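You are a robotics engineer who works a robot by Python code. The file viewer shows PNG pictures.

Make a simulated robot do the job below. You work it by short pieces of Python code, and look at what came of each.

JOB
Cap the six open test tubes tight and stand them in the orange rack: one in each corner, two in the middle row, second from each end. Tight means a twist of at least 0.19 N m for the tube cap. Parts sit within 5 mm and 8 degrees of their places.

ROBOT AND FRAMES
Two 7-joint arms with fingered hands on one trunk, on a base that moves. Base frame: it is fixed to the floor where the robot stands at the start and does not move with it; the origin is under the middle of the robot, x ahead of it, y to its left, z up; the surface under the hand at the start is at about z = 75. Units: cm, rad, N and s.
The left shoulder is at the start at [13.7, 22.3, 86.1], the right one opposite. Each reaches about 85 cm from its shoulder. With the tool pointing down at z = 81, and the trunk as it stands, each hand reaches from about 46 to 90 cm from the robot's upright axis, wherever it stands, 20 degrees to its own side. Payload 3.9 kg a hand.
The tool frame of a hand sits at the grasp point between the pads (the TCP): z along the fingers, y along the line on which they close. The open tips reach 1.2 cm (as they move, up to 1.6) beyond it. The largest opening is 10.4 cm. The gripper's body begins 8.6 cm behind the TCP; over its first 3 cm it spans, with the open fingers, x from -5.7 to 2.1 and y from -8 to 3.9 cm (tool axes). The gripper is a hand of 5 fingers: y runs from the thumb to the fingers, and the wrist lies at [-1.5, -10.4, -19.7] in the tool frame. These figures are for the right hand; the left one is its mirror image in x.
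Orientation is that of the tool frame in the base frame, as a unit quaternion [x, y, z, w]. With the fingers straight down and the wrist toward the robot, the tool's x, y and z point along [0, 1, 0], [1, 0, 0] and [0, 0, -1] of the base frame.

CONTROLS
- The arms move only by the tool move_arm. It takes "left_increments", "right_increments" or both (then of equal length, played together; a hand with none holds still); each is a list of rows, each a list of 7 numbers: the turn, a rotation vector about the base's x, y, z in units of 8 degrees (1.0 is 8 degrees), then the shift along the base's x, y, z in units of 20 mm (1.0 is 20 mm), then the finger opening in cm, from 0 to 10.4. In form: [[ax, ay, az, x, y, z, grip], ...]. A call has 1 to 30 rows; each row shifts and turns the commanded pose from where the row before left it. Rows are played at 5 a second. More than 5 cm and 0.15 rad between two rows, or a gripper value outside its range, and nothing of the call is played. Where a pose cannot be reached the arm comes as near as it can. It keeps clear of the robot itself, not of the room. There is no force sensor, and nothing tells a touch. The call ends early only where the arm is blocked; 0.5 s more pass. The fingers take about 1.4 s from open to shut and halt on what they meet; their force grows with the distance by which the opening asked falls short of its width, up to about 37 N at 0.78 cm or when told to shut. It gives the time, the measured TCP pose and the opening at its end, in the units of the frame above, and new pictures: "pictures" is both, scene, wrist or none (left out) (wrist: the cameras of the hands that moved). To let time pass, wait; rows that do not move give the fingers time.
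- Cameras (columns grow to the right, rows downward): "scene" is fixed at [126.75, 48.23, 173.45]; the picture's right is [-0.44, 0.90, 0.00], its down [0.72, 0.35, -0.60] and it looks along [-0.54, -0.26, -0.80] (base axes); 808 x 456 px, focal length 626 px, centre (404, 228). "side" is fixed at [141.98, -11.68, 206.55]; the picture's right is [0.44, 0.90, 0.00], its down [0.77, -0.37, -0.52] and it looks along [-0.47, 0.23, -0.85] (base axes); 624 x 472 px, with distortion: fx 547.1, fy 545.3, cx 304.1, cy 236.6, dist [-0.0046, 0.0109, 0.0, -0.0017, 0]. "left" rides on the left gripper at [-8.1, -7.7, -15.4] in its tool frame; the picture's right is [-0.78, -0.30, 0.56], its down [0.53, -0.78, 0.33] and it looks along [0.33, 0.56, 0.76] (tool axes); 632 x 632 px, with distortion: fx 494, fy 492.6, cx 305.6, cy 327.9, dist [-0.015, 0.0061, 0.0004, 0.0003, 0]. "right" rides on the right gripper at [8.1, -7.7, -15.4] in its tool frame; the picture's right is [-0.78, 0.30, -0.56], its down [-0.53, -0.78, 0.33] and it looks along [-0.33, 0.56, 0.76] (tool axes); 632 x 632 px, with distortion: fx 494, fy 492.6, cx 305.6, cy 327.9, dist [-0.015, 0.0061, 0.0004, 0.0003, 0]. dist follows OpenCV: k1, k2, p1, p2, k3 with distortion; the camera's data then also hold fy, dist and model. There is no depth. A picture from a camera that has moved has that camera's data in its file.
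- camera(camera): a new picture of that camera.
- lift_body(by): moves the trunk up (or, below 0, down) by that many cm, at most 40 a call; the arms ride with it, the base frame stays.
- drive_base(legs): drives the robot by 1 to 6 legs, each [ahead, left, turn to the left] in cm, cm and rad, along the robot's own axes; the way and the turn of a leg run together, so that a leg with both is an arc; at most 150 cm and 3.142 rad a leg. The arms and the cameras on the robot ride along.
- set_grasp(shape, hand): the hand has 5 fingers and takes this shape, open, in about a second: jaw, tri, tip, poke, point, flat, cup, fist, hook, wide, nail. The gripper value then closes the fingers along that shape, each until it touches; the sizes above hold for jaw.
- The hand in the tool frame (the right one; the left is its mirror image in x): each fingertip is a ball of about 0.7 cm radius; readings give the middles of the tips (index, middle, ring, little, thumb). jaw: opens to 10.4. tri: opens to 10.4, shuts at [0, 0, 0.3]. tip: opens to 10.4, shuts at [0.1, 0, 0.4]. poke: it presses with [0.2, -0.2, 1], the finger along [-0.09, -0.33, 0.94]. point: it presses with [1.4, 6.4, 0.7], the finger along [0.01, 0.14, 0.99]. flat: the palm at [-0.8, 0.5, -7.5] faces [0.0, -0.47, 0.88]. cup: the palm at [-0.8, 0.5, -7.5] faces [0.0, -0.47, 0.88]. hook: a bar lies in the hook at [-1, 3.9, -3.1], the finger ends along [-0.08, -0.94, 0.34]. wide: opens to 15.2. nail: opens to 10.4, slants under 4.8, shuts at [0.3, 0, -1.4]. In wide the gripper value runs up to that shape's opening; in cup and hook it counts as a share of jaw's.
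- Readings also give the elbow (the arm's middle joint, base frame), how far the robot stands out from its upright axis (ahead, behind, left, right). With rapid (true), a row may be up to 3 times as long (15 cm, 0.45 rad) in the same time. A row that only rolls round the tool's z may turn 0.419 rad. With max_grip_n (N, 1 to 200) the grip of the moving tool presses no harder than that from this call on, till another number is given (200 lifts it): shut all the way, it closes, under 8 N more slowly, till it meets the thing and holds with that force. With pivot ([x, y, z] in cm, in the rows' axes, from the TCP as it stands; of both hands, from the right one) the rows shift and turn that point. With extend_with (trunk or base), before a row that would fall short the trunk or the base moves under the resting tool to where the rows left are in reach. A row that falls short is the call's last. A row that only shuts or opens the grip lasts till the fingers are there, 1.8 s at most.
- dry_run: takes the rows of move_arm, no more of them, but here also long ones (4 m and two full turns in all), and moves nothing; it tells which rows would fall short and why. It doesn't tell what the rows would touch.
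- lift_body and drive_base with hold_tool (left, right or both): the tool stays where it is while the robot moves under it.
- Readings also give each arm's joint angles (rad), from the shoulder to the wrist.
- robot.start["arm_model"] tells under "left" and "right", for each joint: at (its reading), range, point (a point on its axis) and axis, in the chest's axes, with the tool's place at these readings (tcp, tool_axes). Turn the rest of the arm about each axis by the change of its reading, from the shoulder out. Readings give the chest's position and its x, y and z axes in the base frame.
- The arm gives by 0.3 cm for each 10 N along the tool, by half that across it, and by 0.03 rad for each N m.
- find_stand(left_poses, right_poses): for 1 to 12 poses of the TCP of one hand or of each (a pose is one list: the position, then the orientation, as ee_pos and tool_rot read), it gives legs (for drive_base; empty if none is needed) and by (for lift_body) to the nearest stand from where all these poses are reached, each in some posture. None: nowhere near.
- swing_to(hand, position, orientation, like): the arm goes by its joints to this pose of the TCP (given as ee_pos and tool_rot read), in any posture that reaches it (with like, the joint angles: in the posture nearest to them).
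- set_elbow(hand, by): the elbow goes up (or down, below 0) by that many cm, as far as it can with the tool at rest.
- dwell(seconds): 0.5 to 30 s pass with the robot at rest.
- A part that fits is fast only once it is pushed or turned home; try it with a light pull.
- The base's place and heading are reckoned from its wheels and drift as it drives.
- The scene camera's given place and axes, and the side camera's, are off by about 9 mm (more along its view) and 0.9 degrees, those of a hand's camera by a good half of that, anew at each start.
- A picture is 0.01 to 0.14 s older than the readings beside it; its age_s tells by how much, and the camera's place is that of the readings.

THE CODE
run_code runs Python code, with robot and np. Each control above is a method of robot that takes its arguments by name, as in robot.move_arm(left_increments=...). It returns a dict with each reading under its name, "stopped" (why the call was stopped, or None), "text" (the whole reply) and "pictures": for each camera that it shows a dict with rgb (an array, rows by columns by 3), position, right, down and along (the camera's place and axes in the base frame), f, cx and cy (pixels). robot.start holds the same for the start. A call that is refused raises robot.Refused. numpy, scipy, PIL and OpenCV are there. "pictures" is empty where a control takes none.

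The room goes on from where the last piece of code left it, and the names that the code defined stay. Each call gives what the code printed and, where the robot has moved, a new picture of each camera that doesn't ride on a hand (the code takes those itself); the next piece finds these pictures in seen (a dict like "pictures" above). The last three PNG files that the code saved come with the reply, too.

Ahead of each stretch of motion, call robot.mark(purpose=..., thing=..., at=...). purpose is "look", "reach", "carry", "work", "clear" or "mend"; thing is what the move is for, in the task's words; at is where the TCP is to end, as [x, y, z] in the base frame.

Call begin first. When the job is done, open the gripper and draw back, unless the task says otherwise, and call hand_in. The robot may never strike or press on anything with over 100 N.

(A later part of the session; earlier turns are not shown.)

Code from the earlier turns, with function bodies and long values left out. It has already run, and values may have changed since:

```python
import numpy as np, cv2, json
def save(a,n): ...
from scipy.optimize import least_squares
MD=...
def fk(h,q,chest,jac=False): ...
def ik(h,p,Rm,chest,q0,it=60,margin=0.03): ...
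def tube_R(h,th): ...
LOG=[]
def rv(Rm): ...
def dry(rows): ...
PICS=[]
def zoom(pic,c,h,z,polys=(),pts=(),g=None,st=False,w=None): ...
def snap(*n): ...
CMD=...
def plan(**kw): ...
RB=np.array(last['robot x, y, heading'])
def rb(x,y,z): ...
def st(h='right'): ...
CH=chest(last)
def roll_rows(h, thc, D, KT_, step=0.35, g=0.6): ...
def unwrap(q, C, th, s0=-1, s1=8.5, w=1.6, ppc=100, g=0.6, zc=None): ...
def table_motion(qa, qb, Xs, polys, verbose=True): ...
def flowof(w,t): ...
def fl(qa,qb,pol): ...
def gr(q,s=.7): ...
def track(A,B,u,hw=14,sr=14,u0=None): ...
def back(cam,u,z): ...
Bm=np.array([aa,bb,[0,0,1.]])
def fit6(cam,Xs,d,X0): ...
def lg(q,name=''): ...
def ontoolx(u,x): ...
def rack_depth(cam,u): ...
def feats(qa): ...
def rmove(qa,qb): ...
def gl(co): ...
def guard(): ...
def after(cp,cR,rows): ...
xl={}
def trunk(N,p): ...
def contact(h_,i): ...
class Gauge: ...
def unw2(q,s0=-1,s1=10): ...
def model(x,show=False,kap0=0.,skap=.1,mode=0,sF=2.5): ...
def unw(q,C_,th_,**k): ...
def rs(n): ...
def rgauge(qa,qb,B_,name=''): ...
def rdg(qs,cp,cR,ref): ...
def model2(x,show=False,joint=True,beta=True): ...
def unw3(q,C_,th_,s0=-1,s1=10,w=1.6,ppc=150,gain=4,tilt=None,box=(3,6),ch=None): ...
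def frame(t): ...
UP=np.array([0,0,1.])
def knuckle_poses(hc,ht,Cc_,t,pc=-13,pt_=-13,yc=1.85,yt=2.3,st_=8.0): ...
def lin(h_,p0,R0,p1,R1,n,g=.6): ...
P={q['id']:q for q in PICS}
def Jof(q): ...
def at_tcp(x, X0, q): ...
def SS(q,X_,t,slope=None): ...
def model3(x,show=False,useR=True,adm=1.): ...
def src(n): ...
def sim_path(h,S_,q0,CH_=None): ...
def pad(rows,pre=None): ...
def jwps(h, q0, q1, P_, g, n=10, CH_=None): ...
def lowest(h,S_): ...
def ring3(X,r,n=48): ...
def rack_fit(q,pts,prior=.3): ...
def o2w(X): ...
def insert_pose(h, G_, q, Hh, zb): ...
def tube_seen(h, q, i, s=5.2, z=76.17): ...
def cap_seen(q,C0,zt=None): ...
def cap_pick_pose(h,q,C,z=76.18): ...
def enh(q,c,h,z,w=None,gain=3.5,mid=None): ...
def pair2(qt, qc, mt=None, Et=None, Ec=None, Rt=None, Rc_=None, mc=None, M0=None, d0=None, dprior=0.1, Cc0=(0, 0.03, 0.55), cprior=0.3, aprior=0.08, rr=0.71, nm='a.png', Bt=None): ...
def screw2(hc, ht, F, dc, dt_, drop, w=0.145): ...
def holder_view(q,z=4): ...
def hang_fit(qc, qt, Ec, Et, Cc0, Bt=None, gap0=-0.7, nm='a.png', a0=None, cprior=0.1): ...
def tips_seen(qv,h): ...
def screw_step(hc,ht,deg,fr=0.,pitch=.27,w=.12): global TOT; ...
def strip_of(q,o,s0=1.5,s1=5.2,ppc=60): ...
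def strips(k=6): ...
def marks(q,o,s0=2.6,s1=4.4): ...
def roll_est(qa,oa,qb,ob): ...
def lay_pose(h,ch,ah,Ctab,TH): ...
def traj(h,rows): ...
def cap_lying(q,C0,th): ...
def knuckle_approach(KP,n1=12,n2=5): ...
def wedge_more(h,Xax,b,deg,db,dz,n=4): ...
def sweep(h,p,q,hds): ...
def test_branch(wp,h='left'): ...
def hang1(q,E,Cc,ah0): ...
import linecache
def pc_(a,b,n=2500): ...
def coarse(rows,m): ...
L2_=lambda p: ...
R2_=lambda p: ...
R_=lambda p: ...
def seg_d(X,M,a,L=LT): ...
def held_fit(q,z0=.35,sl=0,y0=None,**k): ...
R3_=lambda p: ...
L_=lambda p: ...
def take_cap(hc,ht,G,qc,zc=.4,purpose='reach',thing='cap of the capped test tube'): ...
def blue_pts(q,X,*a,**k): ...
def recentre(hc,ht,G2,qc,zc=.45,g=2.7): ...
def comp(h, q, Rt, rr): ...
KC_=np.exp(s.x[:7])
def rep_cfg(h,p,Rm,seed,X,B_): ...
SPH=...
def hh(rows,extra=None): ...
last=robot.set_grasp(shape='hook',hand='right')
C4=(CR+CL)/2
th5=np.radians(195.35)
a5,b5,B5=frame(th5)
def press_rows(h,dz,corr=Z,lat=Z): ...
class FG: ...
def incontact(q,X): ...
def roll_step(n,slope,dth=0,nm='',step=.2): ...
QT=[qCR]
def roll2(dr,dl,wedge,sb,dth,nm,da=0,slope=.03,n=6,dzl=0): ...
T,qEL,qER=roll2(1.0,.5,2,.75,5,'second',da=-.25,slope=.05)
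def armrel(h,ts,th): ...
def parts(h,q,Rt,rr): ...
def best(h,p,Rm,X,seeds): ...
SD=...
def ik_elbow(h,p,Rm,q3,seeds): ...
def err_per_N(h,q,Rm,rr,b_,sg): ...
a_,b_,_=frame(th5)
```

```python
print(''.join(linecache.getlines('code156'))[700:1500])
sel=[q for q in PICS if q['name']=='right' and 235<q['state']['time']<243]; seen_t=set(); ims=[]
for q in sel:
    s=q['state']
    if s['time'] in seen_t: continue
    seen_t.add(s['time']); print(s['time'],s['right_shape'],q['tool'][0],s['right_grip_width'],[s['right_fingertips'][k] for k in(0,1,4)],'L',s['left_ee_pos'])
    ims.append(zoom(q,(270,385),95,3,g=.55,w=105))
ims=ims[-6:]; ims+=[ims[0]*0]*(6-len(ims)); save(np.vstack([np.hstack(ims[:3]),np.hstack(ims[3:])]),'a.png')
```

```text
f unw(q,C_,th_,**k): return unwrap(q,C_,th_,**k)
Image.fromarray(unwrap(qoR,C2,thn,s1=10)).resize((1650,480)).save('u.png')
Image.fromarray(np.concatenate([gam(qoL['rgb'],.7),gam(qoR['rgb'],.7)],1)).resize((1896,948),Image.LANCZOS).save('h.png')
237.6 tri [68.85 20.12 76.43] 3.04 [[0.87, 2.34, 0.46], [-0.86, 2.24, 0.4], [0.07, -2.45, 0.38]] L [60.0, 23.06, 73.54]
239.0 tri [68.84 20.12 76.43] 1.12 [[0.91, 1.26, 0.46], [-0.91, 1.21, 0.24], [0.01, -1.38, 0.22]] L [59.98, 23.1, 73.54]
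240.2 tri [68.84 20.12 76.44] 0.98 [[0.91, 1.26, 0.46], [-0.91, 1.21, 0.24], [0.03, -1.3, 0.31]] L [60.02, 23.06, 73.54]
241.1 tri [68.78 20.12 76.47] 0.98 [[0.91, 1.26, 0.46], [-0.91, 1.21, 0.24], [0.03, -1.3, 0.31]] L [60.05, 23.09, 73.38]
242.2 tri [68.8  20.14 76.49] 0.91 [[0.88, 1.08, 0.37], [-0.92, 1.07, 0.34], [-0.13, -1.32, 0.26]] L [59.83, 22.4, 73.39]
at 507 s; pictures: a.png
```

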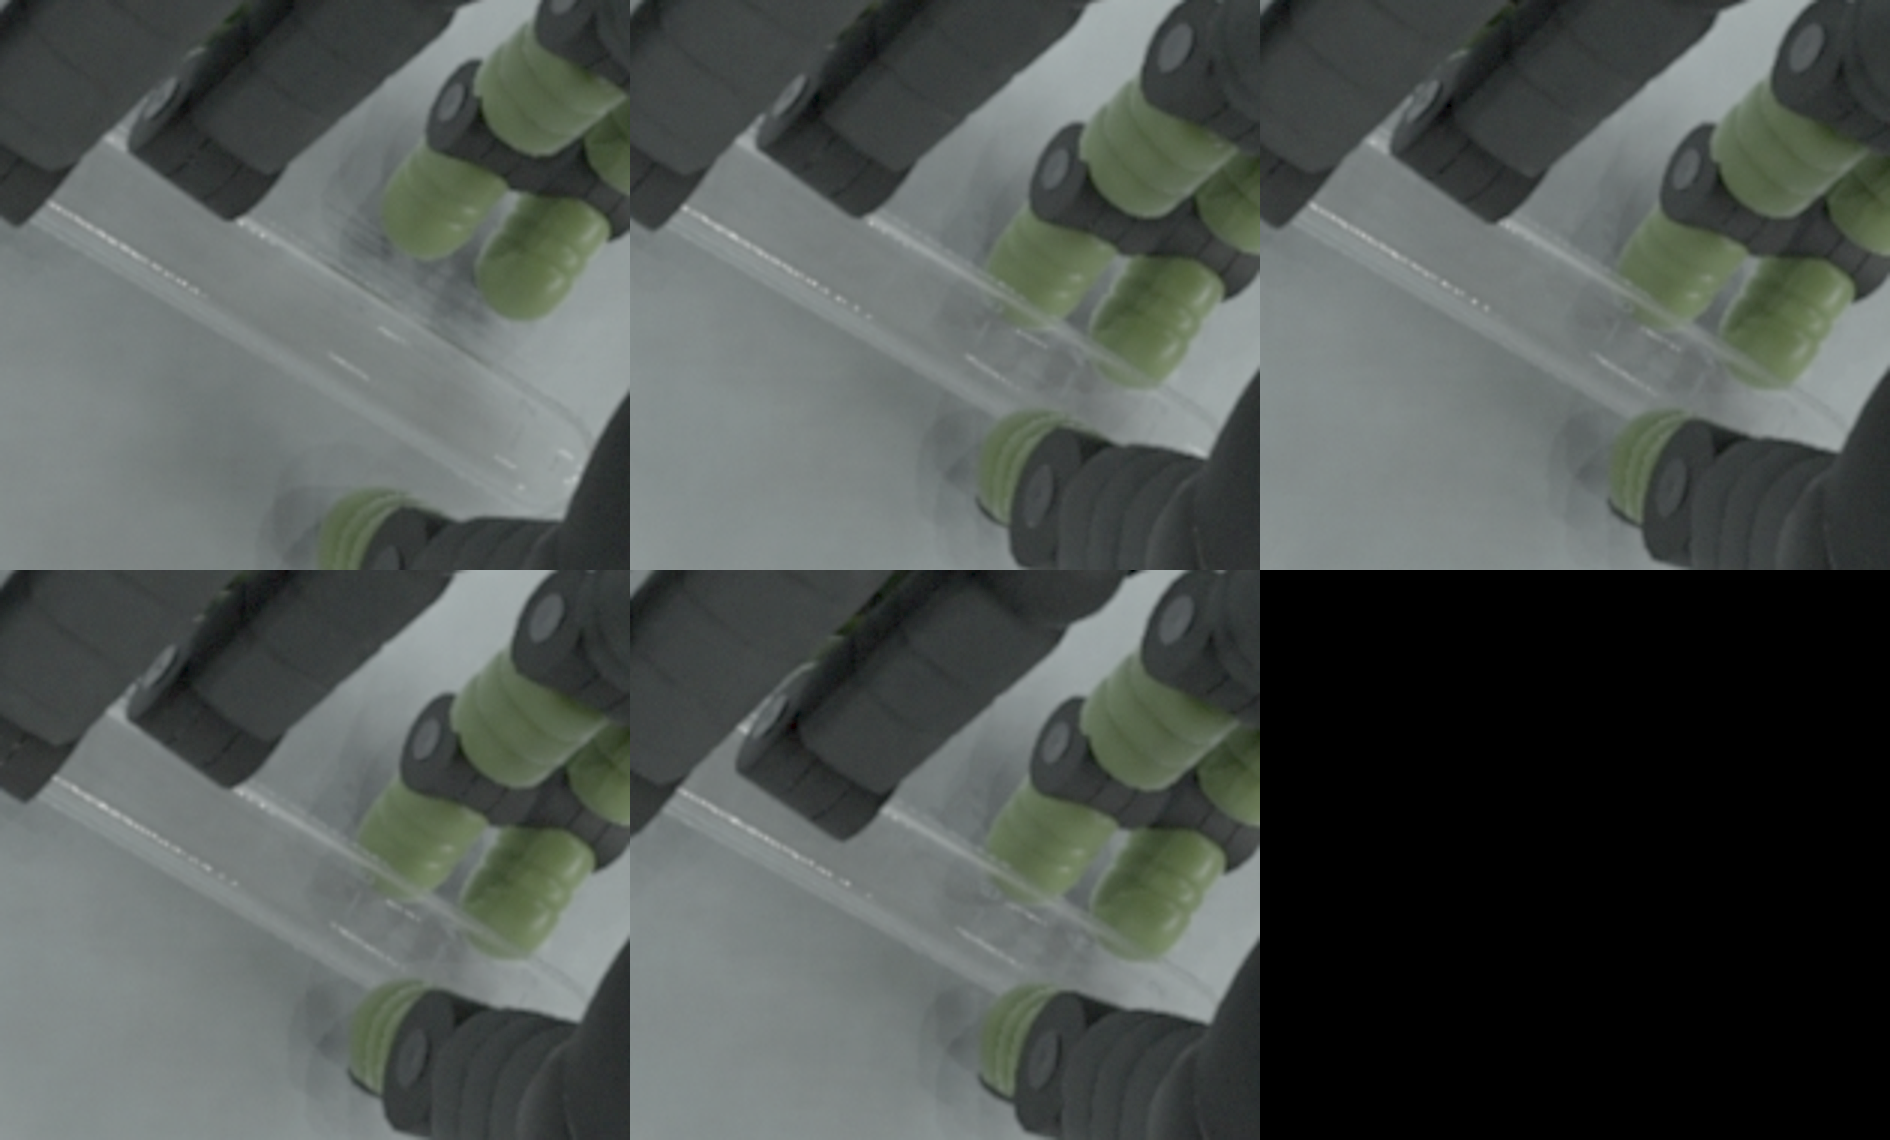

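```python
for fx,fy,t in[(17,-6,175),(19,-6,175),(21,-6,175)]:
    X=rb(fx,fy,76.09); TH_=np.radians(t); a_,b_,B_=frame(TH_); K_=knuckle_poses('left','right',X,TH_,yt=2.45,st_=8.3,pt_=-10,pc=-11)
    pl_,Rl_=lay_pose('left',[-4.85,-.15,.4],[-1,0,0],X,TH_)
    r1,S1=plan(left=[(CMD['left'][0]+UP*9,CMD['left'][1],.6),(pl_+UP*4,Rl_,.6),(pl_,Rl_,.6),(K_['left'][0]+UP*8,K_['left'][1],.6),(K_['left'][0]-UP*2.3,K_['left'][1],.6)])
    r2,S2=plan(right=[(CMD['right'][0]+UP*9,CMD['right'][1],.6),(K_['right'][0]+UP*10-b_*10,K_['right'][1],.6),(K_['right'][0]+UP*10-b_*10.1,K_['right'][1],.6),(K_['right'][0]-UP*2.3,K_['right'][1],.6)])
    print(fx,fy,X,len(r1['left']),len(r2['right']),dry(r1)[:200],'|',dry(r2)[:200])
    print(np.round(sim_path('left',S1['left'],last['left_joint angles'])[-1],2),np.round(sim_path('right',S2['right'],last['right_joint angles'])[-1],2))
```

```text
17 -6 [47.52  8.73 76.09] 13 17 every row is in reach | every row is in reach
[ 0.57  0.55 -1.58  1.9   1.12 -0.68 -0.78  1.  ] [-0.3   0.56 -0.4   2.01 -2.2   0.83  2.18  1.  ]
19 -6 [49.45  9.24 76.09] 13 16 every row is in reach | every row is in reach
[ 0.59  0.54 -1.54  1.86  1.2  -0.7  -0.84  1.  ] [-0.23  0.56 -0.41  1.97 -2.18  0.85  2.19  1.  ]
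21 -6 [51.39  9.75 76.09] 13 16 every row is in reach | every row is in reach
[ 0.61  0.53 -1.51  1.81  1.27 -0.72 -0.91  1.  ] [-0.17  0.54 -0.41  1.92 -2.16  0.88  2.18  1.  ]
at 507 s; pictures: scene, side
```

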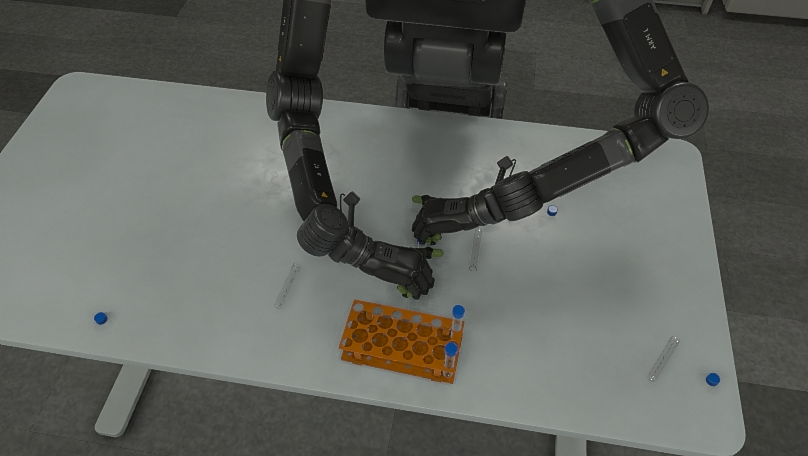

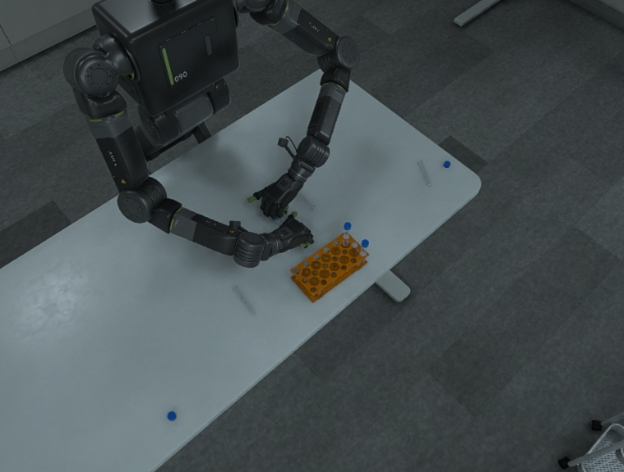

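```python
print(incontact(qER,np.r_[(C4-a5*8.1+b5*1.35)[:2],75.89]))
for w_,sb in((-4.5,1.35),(-3,1.45),(-3,1.55)):
    T,qFL,qFR=roll2(.35,0,w_,sb,8,'wedge %+.1f'%w_,da=0.,slope=.06,n=3)
    print('   contact',incontact(qFR,np.r_[(C4-a5*8.1+b5*(sb+.1))[:2],75.89]),'pitch',np.round(np.degrees(B5@rv(qFR['tool'][1]@tube_R('right',th5).T)),1))
    if last['stopped']: break
save(np.vstack([unw3(q,C4,th5,gain=3,w=1.65)[:470] for q in QT[-4:]]),'b.png')
```

```text
[ 1.19  1.54 -2.23]
   right err [ 0.32 -0.09  2.36] [ 0.04  0.   -0.  ]
wedge -4.5 give mm [-1.4  4.  -0.1] | N by pose [-3.   7.6  0.5] by cameras [-1.5  6.9  1.8] 10 both [-1.5  7.   1.5] twist 0.135 Nm
  right give mm (along, across, up) [-5.7 -1.1 20.4] turn mrad [-36.4   0.7   3. ]
   contact [ 1.21  1.05 -2.4 ] pitch [-16.1  -6.2   0.8]
   right err [ 0.41 -0.    2.38] [ 0.03  0.   -0.  ]
wedge -3.0 give mm [-1.4  4.  -0.1] | N by pose [-3.2  7.5  0.5] by cameras [-1.5  7.   1.8] 10 both [-1.5  7.   1.6] twist 0.135 Nm
  right give mm (along, across, up) [-6.5 -0.7 20.2] turn mrad [-29.7   1.2  -0.1]
   contact [ 1.3   0.71 -2.46] pitch [-12.8  -6.6   0.9]
   right err [-0.05  0.36  1.25] [ 0.01 -0.   -0.  ]
wedge -3.0 give mm [-1.   1.9  0.1] | N by pose [-1.9  3.6  0.5] by cameras [-1.6  4.3  1.1] 10 both [-1.6  4.2  0.9] twist 0.082 Nm
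  right give mm (along, across, up) [-2.1  3.1 10.1] turn mrad [-14.5   1.    1.2]
   contact [ 0.73  0.18 -3.54] pitch [-8.9 -6.9  1.2]
at 511 s; pictures: scene, side, b.png
```

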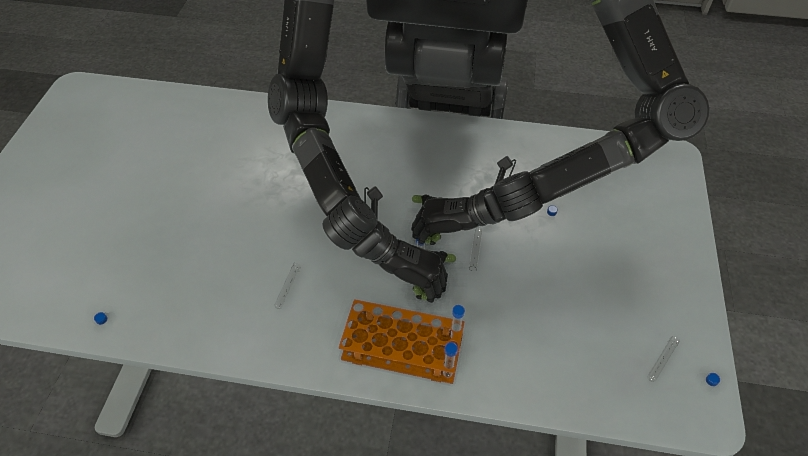

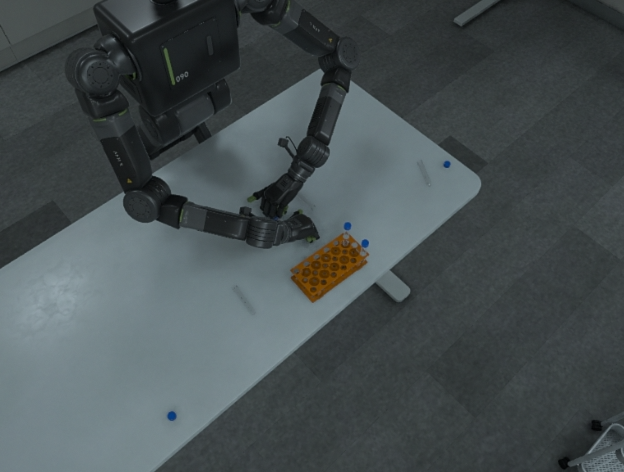

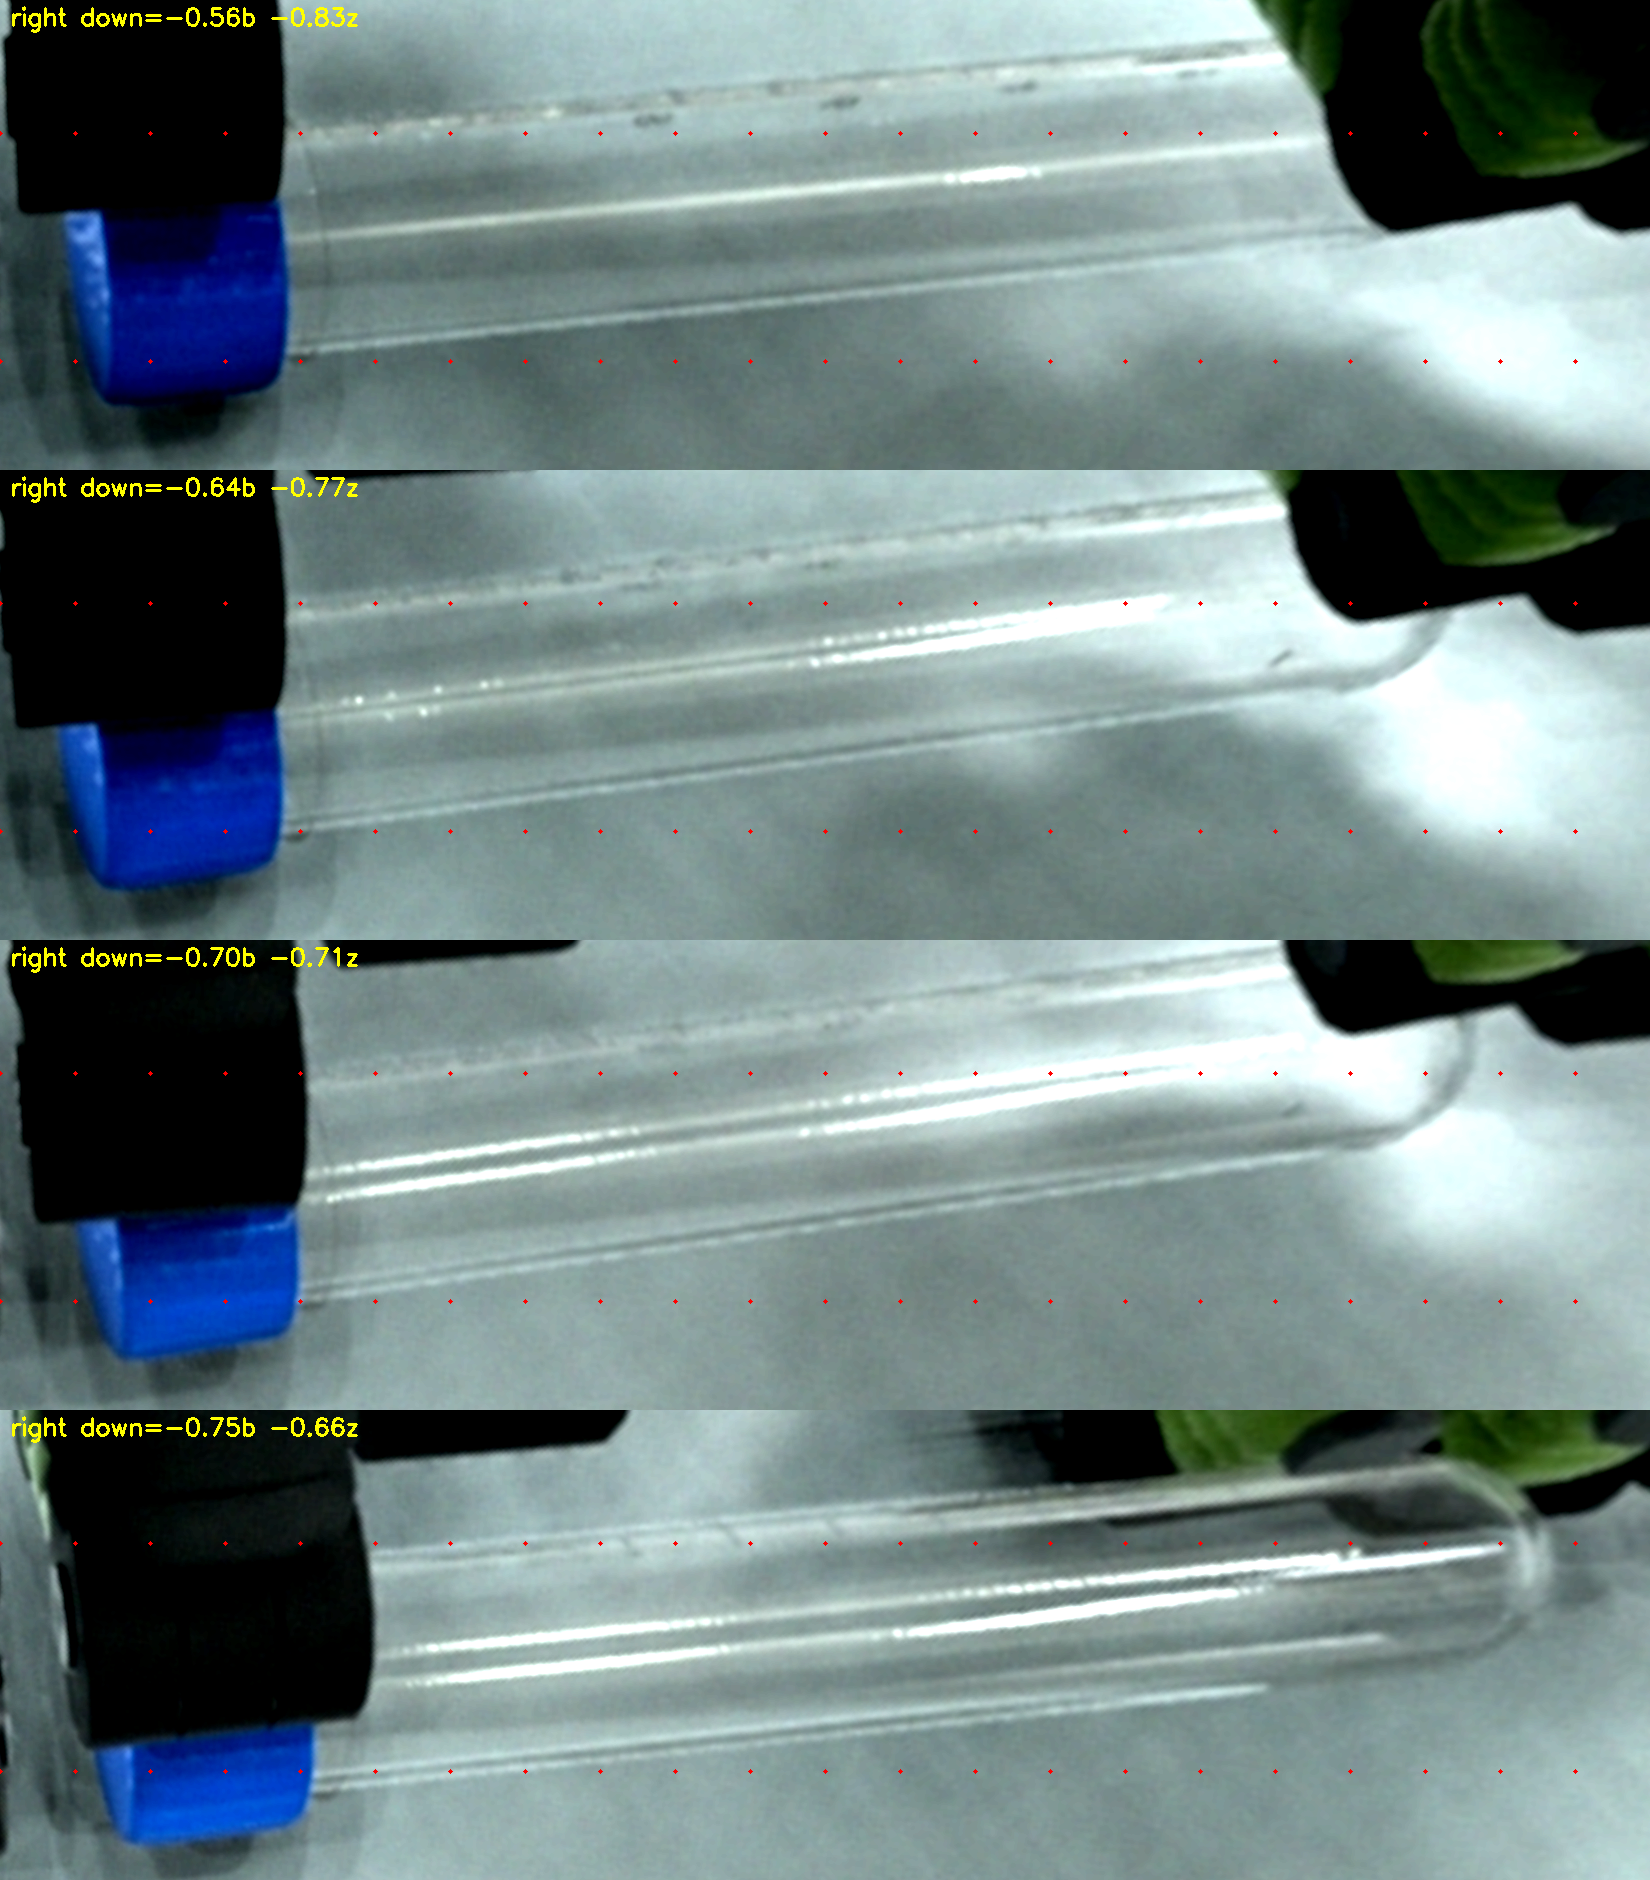

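```python
st()
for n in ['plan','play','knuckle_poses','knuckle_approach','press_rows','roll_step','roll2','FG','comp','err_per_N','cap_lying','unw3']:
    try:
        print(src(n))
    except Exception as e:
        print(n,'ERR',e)
```

```text
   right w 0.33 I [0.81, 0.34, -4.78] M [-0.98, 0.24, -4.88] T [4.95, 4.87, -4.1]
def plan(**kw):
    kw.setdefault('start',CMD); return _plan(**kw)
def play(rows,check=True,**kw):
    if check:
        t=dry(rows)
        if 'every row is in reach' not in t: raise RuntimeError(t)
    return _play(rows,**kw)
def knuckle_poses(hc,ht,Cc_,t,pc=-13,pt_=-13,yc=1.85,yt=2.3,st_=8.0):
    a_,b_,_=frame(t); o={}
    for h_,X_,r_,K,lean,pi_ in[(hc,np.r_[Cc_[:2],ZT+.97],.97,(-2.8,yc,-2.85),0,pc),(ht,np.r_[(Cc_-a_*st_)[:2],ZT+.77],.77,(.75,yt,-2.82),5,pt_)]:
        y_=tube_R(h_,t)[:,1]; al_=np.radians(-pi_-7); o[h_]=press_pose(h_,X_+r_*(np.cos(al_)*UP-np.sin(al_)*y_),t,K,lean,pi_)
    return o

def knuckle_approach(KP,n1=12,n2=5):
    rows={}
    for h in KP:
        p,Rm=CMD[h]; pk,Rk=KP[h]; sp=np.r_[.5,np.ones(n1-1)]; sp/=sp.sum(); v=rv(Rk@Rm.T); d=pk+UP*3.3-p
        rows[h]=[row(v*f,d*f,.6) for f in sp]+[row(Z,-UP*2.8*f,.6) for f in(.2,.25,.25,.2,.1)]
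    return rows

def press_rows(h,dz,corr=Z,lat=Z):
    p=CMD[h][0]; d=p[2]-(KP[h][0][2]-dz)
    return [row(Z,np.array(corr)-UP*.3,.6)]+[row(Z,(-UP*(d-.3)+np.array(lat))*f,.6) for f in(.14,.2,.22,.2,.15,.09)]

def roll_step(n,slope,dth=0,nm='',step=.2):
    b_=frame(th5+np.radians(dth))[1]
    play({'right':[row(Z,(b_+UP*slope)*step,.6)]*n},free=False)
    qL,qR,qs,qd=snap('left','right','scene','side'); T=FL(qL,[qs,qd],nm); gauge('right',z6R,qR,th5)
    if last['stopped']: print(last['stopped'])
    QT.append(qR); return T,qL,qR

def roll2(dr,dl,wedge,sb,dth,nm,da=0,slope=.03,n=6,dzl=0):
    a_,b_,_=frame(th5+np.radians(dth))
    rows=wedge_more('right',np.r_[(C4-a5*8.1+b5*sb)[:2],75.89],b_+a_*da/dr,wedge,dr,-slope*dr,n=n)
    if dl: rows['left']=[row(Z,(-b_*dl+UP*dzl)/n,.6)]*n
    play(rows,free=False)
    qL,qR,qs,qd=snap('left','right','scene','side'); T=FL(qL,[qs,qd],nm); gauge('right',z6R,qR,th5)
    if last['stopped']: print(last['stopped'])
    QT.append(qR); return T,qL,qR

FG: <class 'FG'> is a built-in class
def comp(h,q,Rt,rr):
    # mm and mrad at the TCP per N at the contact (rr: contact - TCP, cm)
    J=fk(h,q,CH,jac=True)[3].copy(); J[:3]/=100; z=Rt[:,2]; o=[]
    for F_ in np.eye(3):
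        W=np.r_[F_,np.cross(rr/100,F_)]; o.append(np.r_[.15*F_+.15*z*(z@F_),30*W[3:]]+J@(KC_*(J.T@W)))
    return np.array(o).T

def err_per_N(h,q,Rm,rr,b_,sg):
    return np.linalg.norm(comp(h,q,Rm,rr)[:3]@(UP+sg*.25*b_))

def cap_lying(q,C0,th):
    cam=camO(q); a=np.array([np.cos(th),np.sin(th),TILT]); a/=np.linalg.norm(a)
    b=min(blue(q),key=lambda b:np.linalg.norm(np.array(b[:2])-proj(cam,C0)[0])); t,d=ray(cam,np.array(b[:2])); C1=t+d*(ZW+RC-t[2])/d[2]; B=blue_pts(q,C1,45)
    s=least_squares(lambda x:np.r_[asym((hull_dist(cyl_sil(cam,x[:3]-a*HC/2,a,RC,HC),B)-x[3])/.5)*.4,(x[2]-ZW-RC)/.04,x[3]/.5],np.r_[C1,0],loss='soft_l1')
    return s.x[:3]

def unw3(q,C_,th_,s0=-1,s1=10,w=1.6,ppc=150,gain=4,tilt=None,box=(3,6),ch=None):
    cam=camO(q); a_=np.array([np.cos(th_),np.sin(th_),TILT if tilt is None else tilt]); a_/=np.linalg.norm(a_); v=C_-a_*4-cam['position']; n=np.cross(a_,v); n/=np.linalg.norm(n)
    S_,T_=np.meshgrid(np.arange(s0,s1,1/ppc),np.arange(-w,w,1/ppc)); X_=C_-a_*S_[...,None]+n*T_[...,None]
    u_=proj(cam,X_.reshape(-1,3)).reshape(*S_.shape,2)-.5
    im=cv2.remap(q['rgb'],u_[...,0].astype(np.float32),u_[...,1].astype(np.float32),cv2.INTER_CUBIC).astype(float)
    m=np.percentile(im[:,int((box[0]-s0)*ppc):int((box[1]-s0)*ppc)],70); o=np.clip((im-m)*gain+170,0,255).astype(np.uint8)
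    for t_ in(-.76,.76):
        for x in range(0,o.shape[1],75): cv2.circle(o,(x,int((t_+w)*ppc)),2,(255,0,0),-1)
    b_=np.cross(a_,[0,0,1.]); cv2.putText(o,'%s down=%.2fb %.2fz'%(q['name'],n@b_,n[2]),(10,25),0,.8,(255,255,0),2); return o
at 511 s; pictures: none, as the robot has not moved
```

```python
qL,qR,qs,qd=snap('left','right','scene','side')
from PIL import Image
Image.fromarray(np.hstack([qL['rgb'],qR['rgb']])).save('a.png')
Image.fromarray(cv2.resize(qs['rgb'],None,fx=2,fy=2,interpolation=cv2.INTER_CUBIC)).save('b.png')
print({k:(v if not isinstance(v,dict) else '...') for k,v in last.items() if k not in('text','pictures')})
print(last['text'])
import linecache,inspect
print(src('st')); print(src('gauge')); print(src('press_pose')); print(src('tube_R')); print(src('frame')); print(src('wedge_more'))
```

```text
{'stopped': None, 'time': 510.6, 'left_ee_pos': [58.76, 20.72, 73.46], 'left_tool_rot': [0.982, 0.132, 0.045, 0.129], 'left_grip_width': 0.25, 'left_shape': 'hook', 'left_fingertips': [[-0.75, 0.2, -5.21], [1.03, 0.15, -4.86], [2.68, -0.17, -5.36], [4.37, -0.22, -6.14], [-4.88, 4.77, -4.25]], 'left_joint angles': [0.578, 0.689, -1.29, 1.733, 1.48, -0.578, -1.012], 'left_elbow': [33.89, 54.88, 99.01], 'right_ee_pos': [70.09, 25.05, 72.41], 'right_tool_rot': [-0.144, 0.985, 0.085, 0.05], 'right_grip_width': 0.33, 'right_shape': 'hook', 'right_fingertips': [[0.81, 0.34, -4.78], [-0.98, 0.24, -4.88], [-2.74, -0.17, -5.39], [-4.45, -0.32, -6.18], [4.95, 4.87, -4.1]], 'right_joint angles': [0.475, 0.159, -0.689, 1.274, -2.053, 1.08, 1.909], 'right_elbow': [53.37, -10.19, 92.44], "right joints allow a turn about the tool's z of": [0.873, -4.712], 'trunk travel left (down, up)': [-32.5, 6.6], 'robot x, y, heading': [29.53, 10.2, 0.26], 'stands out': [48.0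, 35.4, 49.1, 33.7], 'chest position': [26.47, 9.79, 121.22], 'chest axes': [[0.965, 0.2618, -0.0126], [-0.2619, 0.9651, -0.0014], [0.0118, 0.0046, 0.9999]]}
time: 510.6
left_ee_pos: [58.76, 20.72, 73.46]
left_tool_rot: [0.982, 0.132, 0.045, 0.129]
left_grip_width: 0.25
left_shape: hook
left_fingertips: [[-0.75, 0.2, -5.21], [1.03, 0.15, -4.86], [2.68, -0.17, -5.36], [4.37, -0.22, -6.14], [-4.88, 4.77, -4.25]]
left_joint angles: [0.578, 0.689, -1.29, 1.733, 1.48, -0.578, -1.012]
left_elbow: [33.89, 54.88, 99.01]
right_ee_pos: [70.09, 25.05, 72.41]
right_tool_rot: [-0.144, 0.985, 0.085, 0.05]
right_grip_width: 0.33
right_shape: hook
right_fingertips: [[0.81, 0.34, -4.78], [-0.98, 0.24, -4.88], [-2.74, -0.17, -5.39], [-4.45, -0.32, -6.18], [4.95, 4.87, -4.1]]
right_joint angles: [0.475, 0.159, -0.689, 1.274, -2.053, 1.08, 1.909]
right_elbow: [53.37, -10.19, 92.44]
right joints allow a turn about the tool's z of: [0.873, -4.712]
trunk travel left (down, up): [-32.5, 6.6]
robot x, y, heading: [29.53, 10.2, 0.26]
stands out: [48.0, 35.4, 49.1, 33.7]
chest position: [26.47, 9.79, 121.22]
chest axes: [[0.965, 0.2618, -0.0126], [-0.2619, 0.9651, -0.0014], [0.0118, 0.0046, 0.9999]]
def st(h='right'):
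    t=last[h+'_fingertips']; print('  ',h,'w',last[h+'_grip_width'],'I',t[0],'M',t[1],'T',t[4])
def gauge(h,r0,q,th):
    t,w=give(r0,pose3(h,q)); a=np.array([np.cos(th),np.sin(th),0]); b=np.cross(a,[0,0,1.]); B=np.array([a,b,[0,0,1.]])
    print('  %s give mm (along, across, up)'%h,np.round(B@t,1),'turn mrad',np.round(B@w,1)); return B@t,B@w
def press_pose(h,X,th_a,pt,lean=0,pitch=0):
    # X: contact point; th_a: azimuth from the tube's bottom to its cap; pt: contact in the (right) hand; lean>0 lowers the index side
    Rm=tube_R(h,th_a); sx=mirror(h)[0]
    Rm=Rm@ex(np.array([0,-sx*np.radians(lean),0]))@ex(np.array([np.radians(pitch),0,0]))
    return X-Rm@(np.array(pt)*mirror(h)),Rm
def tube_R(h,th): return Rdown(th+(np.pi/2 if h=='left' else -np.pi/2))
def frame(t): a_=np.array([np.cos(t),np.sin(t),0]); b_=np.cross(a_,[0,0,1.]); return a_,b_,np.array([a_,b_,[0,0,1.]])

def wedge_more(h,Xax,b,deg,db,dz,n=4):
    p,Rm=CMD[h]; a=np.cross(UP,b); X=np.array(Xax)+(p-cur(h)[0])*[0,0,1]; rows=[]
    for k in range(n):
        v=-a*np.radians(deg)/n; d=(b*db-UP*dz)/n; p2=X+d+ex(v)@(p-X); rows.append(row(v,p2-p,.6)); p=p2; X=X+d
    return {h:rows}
at 511 s; pictures: a.png, b.png
```

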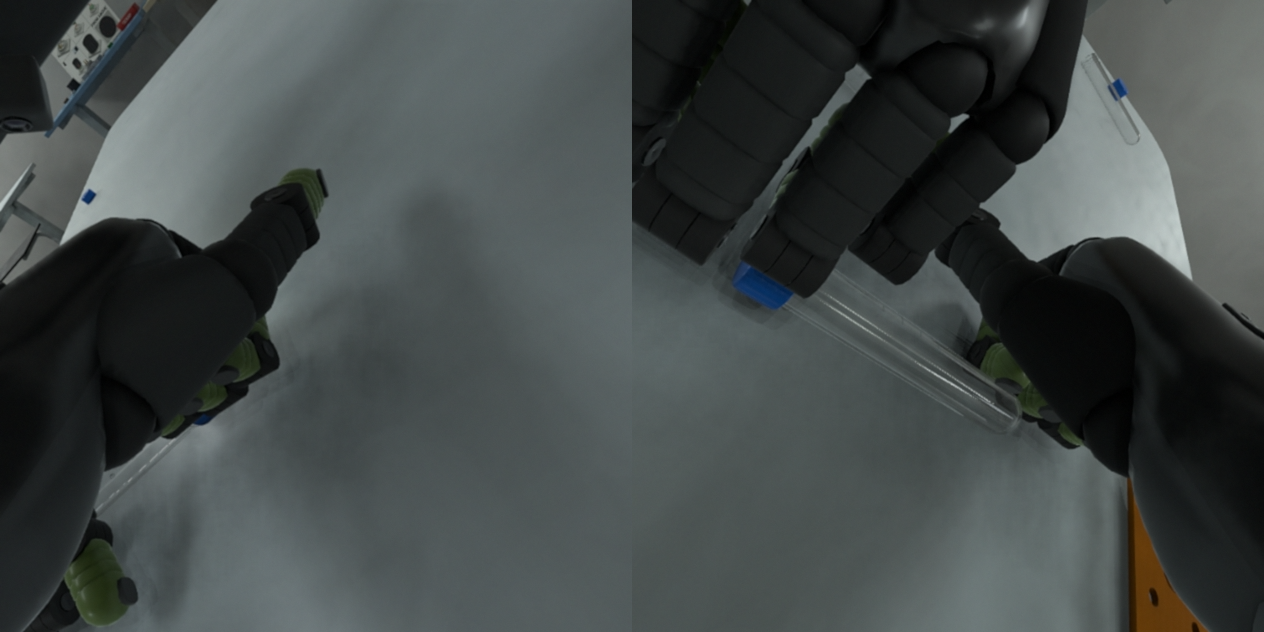

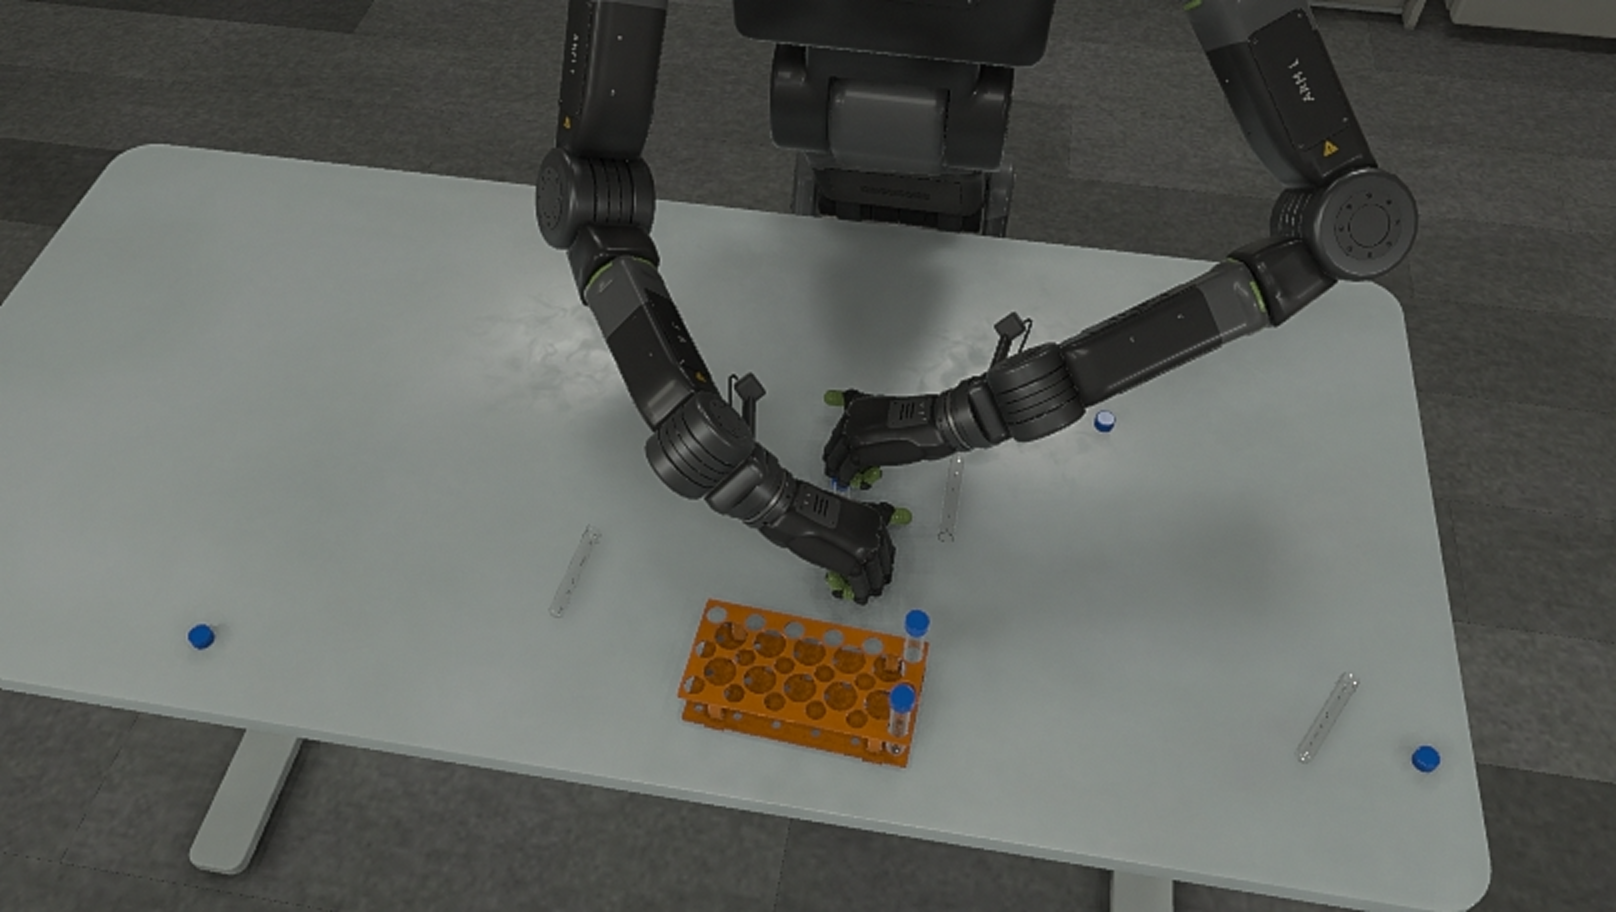

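```python
ks=sorted([k for k in linecache.cache if k.startswith('code')],key=lambda k:int(k[4:]))
prev=None
for i,r in enumerate(LOG):
    for h in('right',):
        if r.get(h+'_shape') in('tri','jaw','tip') and r[h+'_grip_width']<2.3:
            t=np.array(r[h+'_fingertips'])
            if prev is None or np.abs(t-prev).max()>.12:
                print(i,round(r['time']),r[h+'_shape'],r[h+'_grip_width'],'z',r[h+'_ee_pos'][2],t[[0,1,2,3,4]].tolist()); prev=t
print(SPH['tri'])
```

```text
6.6], [-3.75, -0.49, -7.09], [0.16, -1.46, 0.35]]
22 57 tri 0.94 z 91.55 [[0.97, 1.01, 0.5], [-0.82, 1.26, 0.41], [-2.51, -0.34, -6.6], [-3.75, -0.49, -7.09], [0.02, -1.52, 0.24]]
26 65 tri 0.99 z 91.45 [[0.86, 1.06, 0.46], [-0.89, 1.07, 0.46], [-2.51, -0.34, -6.6], [-3.75, -0.49, -7.09], [0.16, -1.53, 0.3]]
27 68 tri 0.95 z 91.29 [[0.9, 0.87, 0.43], [-0.89, 1.07, 0.46], [-2.51, -0.34, -6.6], [-3.75, -0.49, -7.09], [-0.07, -1.42, 0.33]]
31 76 tri 0.86 z 99.58 [[0.9, 0.75, 0.4], [-0.86, 1.32, 0.46], [-2.51, -0.34, -6.6], [-3.75, -0.49, -7.09], [-0.07, -1.42, 0.33]]
34 83 tri 1.82 z 76.16 [[0.95, 1.58, 0.35], [-0.93, 1.35, 0.4], [-2.5, -0.74, -5.5], [-3.58, -0.73, -6.25], [-0.03, -1.89, 0.28]]
35 86 tri 0.7 z 78.54 [[0.89, 1.21, 0.35], [-0.71, 0.99, 0.39], [-2.52, -0.58, -6.51], [-3.63, -0.6, -6.95], [0.0, -1.48, 0.38]]
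36 90 tri 0.7 z 86.36 [[0.89, 1.21, 0.35], [-0.71, 0.99, 0.39], [-2.48, -0.35, -6.64], [-3.72, -0.51, -6.96], [0.0, -1.48, 0.38]]
76 148 tri 0.9 z 88.86 [[0.81, 0.6, 0.39], [-1.01, 0.6, 0.28], [-2.55, -0.72, -5.96], [-3.61, -0.68, -6.59], [0.0, -1.85, 0.32]]
77 150 tri 0.16 z 88.81 [[0.76, 0.12, 0.41], [-0.88, -0.33, 0.16], [-2.47, -0.44, -6.59], [-3.71, -0.65, -7.09], [-0.06, -0.96, 0.13]]
89 175 tri 0.95 z 87.62 [[0.85, 0.96, 0.38], [-0.87, 1.04, 0.43], [-2.52, -0.75, -6.34], [-3.56, -0.73, -6.8], [-0.04, -1.55, 0.38]]
90 177 tri 0.79 z 87.64 [[0.84, 1.01, 0.45], [-0.97, 0.86, 0.36], [-2.47, -0.42, -6.53], [-3.72, -0.58, -7.01], [-0.04, -1.55, 0.38]]
91 178 tri 0.87 z 87.63 [[0.84, 0.87, 0.48], [-0.77, 0.9, 0.39], [-2.47, -0.42, -6.53], [-3.72, -0.58, -7.01], [-0.04, -1.55, 0.38]]
92 180 tri 0.7 z 87.62 [[0.84, 0.87, 0.48], [-0.85, 1.09, 0.41], [-2.47, -0.42, -6.53], [-3.72, -0.58, -7.01], [-0.04, -1.55, 0.38]]
93 180 tri 0.82 z 87.62 [[0.94, 0.9, 0.41], [-0.85, 1.09, 0.41], [-2.56, -0.48, -6.38], [-3.72, -0.62, -6.85], [0.05, -1.61, 0.38]]
94 185 tri 0.93 z 76.97 [[0.93, 0.94, 0.5], [-0.85, 1.09, 0.41], [-2.49, -0.61, -6.17], [-3.7, -0.6, -6.71], [0.05, -1.61, 0.38]]
110 214 tri 0.0 z 78.36 [[0.87, 0.38, 0.41], [-0.87, 0.35, 0.41], [-2.5, -0.71, -5.56], [-3.73, -0.79, -6.23], [0.01, -0.72, 0.32]]
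111 216 tri 0.0 z 77.24 [[0.8, -0.11, 0.2], [-0.91, 0.0, 0.24], [-2.49, -0.5, -6.48], [-3.7, -0.6, -7.01], [0.03, -0.04, -0.01]]
112 217 tri 0.52 z 78.04 [[0.85, 1.01, 0.37], [-0.89, 1.0, 0.41], [-2.59, -0.67, -5.6], [-3.75, -0.75, -6.29], [-0.02, -1.16, 0.31]]
113 218 tri 0.56 z 77.61 [[0.8, 0.5, 0.22], [-0.91, 0.8, 0.33], [-2.44, -0.73, -5.41], [-3.74, -0.77, -6.13], [-0.02, -1.16, 0.31]]
114 220 tri 0.46 z 76.63 [[1.06, 2.0, 0.69], [-0.86, 1.61, 0.76], [-2.44, -0.73, -5.41], [-3.74, -0.77, -6.13], [0.05, -1.18, 0.21]]
122 239 tri 1.12 z 76.36 [[0.91, 1.26, 0.46], [-0.91, 1.21, 0.24], [-2.51, -0.68, -5.84], [-3.69, -0.77, -6.37], [0.01, -1.38, 0.22]]
123 241 tri 0.98 z 76.39 [[0.91, 1.26, 0.46], [-0.91, 1.21, 0.24], [-2.51, -0.38, -6.47], [-3.7, -0.59, -7.02], [0.03, -1.3, 0.31]]
124 242 tri 0.91 z 76.43 [[0.88, 1.08, 0.37], [-0.92, 1.07, 0.34], [-2.51, -0.38, -6.47], [-3.7, -0.59, -7.02], [-0.13, -1.32, 0.26]]
139 279 tri 1.07 z 76.32 [[0.88, 1.33, 0.4], [-0.91, 1.26, 0.42], [-2.52, -0.72, -5.52], [-3.61, -0.75, -6.28], [0.06, -1.44, 0.34]]
140 281 tri 1.04 z 78.64 [[0.78, 1.32, 0.47], [-0.91, 1.26, 0.42], [-2.49, -0.39, -6.59], [-3.65, -0.57, -7.0], [0.01, -1.31, 0.23]]
144 290 tri 0.96 z 86.56 [[0.78, 1.32, 0.47], [-0.81, 1.17, 0.42], [-2.49, -0.39, -6.59], [-3.65, -0.57, -7.0], [0.01, -1.29, 0.36]]
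149 303 tri 1.13 z 76.21 [[0.92, 1.1, 0.41], [-0.96, 1.24, 0.43], [-2.54, -0.71, -5.99], [-3.56, -0.77, -6.72], [-0.03, -1.28, 0.25]]
150 305 tri 1.15 z 78.7 [[0.92, 1.1, 0.41], [-0.96, 1.24, 0.43], [-2.45, -0.52, -6.53], [-3.68, -0.47, -6.97], [-0.03, -1.28, 0.25]]
151 312 tri 0.99 z 86.73 [[0.92, 1.1, 0.41], [-0.87, 1.09, 0.36], [-2.59, -0.38, -6.58], [-3.68, -0.47, -6.97], [-0.03, -1.28, 0.25]]
158 324 tri 0.33 z 86.43 [[0.85, 0.46, 0.47], [-0.88, 0.5, 0.24], [-2.54, -0.48, -6.2], [-3.62, -0.66, -6.76], [0.04, -0.59, 0.07]]
162 332 tri 0.87 z 86.42 [[0.97, 1.04, 0.42], [-0.9, 0.97, 0.37], [-2.54, -0.76, -5.65], [-3.73, -0.82, -6.16], [-0.01, -1.49, 0.33]]
165 337 tri 0.88 z 86.29 [[0.88, 1.09, 0.41], [-0.87, 1.24, 0.4], [-2.43, -0.68, -5.72], [-3.61, -0.82, -6.26], [0.04, -1.38, 0.26]]
166 339 tri 2.29 z 86.47 [[0.88, 1.82, 0.39], [-0.89, 1.8, 0.34], [-2.55, -0.59, -5.46], [-3.63, -0.83, -6.2], [0.05, -1.96, 0.26]]
167 341 tri 1.25 z 86.47 [[0.81, 1.32, 0.39], [-0.88, 1.22, 0.46], [-2.4, -0.69, -5.99], [-3.62, -0.81, -6.52], [-0.03, -1.28, 0.34]]
168 344 tri 1.3 z 86.46 [[0.82, 1.2, 0.37], [-1.01, 1.3, 0.22], [-2.53, -0.55, -6.48], [-3.76, -0.62, -7.02], [-0.03, -1.41, 0.28]]
170 350 tri 1.24 z 86.46 [[0.9, 1.17, 0.43], [-0.87, 1.17, 0.35], [-2.5, -0.5, -6.53], [-3.76, -0.62, -7.02], [-0.03, -1.41, 0.28]]
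171 354 tri 1.24 z 86.44 [[0.9, 1.17, 0.43], [-0.87, 1.29, 0.27], [-2.5, -0.5, -6.53], [-3.76, -0.62, -7.02], [-0.03, -1.41, 0.28]]
187 393 tri 0.45 z 76.38 [[0.93, 1.24, 0.44], [-0.84, 1.29, 0.45], [-2.53, -0.73, -5.45], [-3.57, -0.82, -6.21], [0.03, -1.5, 0.42]]
188 395 tri 0.9 z 78.8 [[0.9, 1.2, 0.57], [-0.8, 1.34, 0.42], [-2.45, -0.45, -6.55], [-3.72, -0.54, -7.14], [-0.03, -1.39, 0.26]]
189 400 tri 0.9 z 78.8 [[0.87, 1.05, 0.4], [-0.91, 1.27, 0.47], [-2.48, -0.44, -6.52], [-3.72, -0.54, -7.14], [-0.03, -1.39, 0.26]]
190 404 tri 1.02 z 86.53 [[0.87, 1.05, 0.4], [-0.85, 1.25, 0.27], [-2.48, -0.44, -6.52], [-3.72, -0.54, -7.14], [0.07, -1.48, 0.34]]
192 406 tri 1.01 z 86.51 [[0.78, 1.1, 0.34], [-1.0, 1.3, 0.34], [-2.48, -0.44, -6.52], [-3.72, -0.54, -7.14], [0.07, -1.48, 0.34]]
196 417 tri 1.18 z 76.21 [[0.9, 1.28, 0.34], [-1.03, 1.19, 0.29], [-2.45, -0.65, -5.92], [-3.65, -0.77, -6.51], [-0.05, -1.23, 0.29]]
197 418 tri 1.18 z 76.21 [[0.9, 1.28, 0.34], [-1.03, 1.19, 0.29], [-2.59, -0.39, -6.62], [-3.71, -0.65, -7.09], [-0.05, -1.23, 0.29]]
199 425 tri 1.05 z 95.47 [[0.9, 1.18, 0.45], [-1.03, 1.19, 0.29], [-2.59, -0.39, -6.62], [-3.71, -0.65, -7.09], [-0.1, -1.44, 0.35]]
202 429 tri 0.93 z 95.48 [[0.99, 1.16, 0.37], [-0.84, 1.13, 0.28], [-2.59, -0.39, -6.62], [-3.71, -0.65, -7.09], [-0.1, -1.44, 0.35]]
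203 434 tri 0.96 z 95.38 [[0.99, 1.16, 0.37], [-0.84, 1.13, 0.28], [-2.59, -0.39, -6.62], [-3.71, -0.65, -7.09], [0.12, -1.46, 0.29]]
204 436 tri 1.05 z 93.15 [[0.77, 1.23, 0.32], [-0.84, 1.13, 0.28], [-2.59, -0.39, -6.62], [-3.71, -0.65, -7.09], [0.01, -1.45, 0.24]]
205 437 tri 1.05 z 92.37 [[0.94, 1.25, 0.31], [-0.84, 1.13, 0.28], [-2.59, -0.39, -6.62], [-3.71, -0.65, -7.09], [0.01, -1.45, 0.24]]
206 438 tri 1.05 z 92.9 [[0.94, 1.25, 0.31], [-0.86, 1.2, 0.45], [-2.59, -0.39, -6.62], [-3.71, -0.65, -7.09], [0.01, -1.45, 0.24]]
209 440 tri 1.11 z 92.52 [[0.94, 1.25, 0.31], [-0.9, 1.25, 0.3], [-2.59, -0.39, -6.62], [-3.71, -0.65, -7.09], [0.01, -1.45, 0.24]]
214 453 tri 1.12 z 91.84 [[0.94, 1.21, 0.36], [-0.92, 1.15, 0.29], [-2.59, -0.39, -6.62], [-3.71, -0.65, -7.09], [-0.12, -1.39, 0.25]]
217 459 tri 1.04 z 91.68 [[0.85, 1.31, 0.37], [-0.79, 1.08, 0.34], [-2.59, -0.39, -6.62], [-3.71, -0.65, -7.09], [0.0, -1.32, 0.24]]
218 460 tri 1.0 z 91.68 [[0.98, 1.24, 0.34], [-0.79, 1.08, 0.34], [-2.59, -0.39, -6.62], [-3.71, -0.65, -7.09], [-0.03, -1.25, 0.28]]
223 470 tri 1.19 z 91.43 [[0.9, 1.18, 0.49], [-0.9, 1.32, 0.37], [-2.45, -0.71, -5.78], [-3.62, -0.71, -6.44], [-0.02, -1.42, 0.26]]
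224 472 tri 1.22 z 91.36 [[0.9, 1.1, 0.34], [-0.93, 1.41, 0.4], [-2.5, -0.38, -6.47], [-3.69, -0.58, -6.98], [-0.03, -1.35, 0.17]]
226 476 tri 1.16 z 91.42 [[0.9, 1.1, 0.34], [-0.87, 1.35, 0.33], [-2.5, -0.38, -6.47], [-3.69, -0.58, -6.98], [0.0, -1.4, 0.31]]
[[  0.   -2.4   0.3   0.8]
 [  0.9   2.3   0.4   0.8]
 [ -0.9   2.3   0.4   0.8]
 [  0.   -3.6  -2.    1.1]
 [  0.    3.6  -2.    1.7]
 [  0.   -4.4  -5.    1.5]
 [  0.    3.6  -5.    1.9]
 [ -3.2   1.5  -4.    2. ]
 [ -4.3   1.3  -5.    1.6]
 [ -1.5   0.   -8.5   4. ]
 [ -1.5  -3.  -12.    4.2]
 [ -1.5  -7.  -16.    4. ]
 [ -1.5 -10.4 -19.7   5. ]
 [  8.1  -7.7 -15.4   2.6]
 [  4.5  -7.7 -15.4   1.5]]
at 511 s; pictures: none, as the robot has not moved
```

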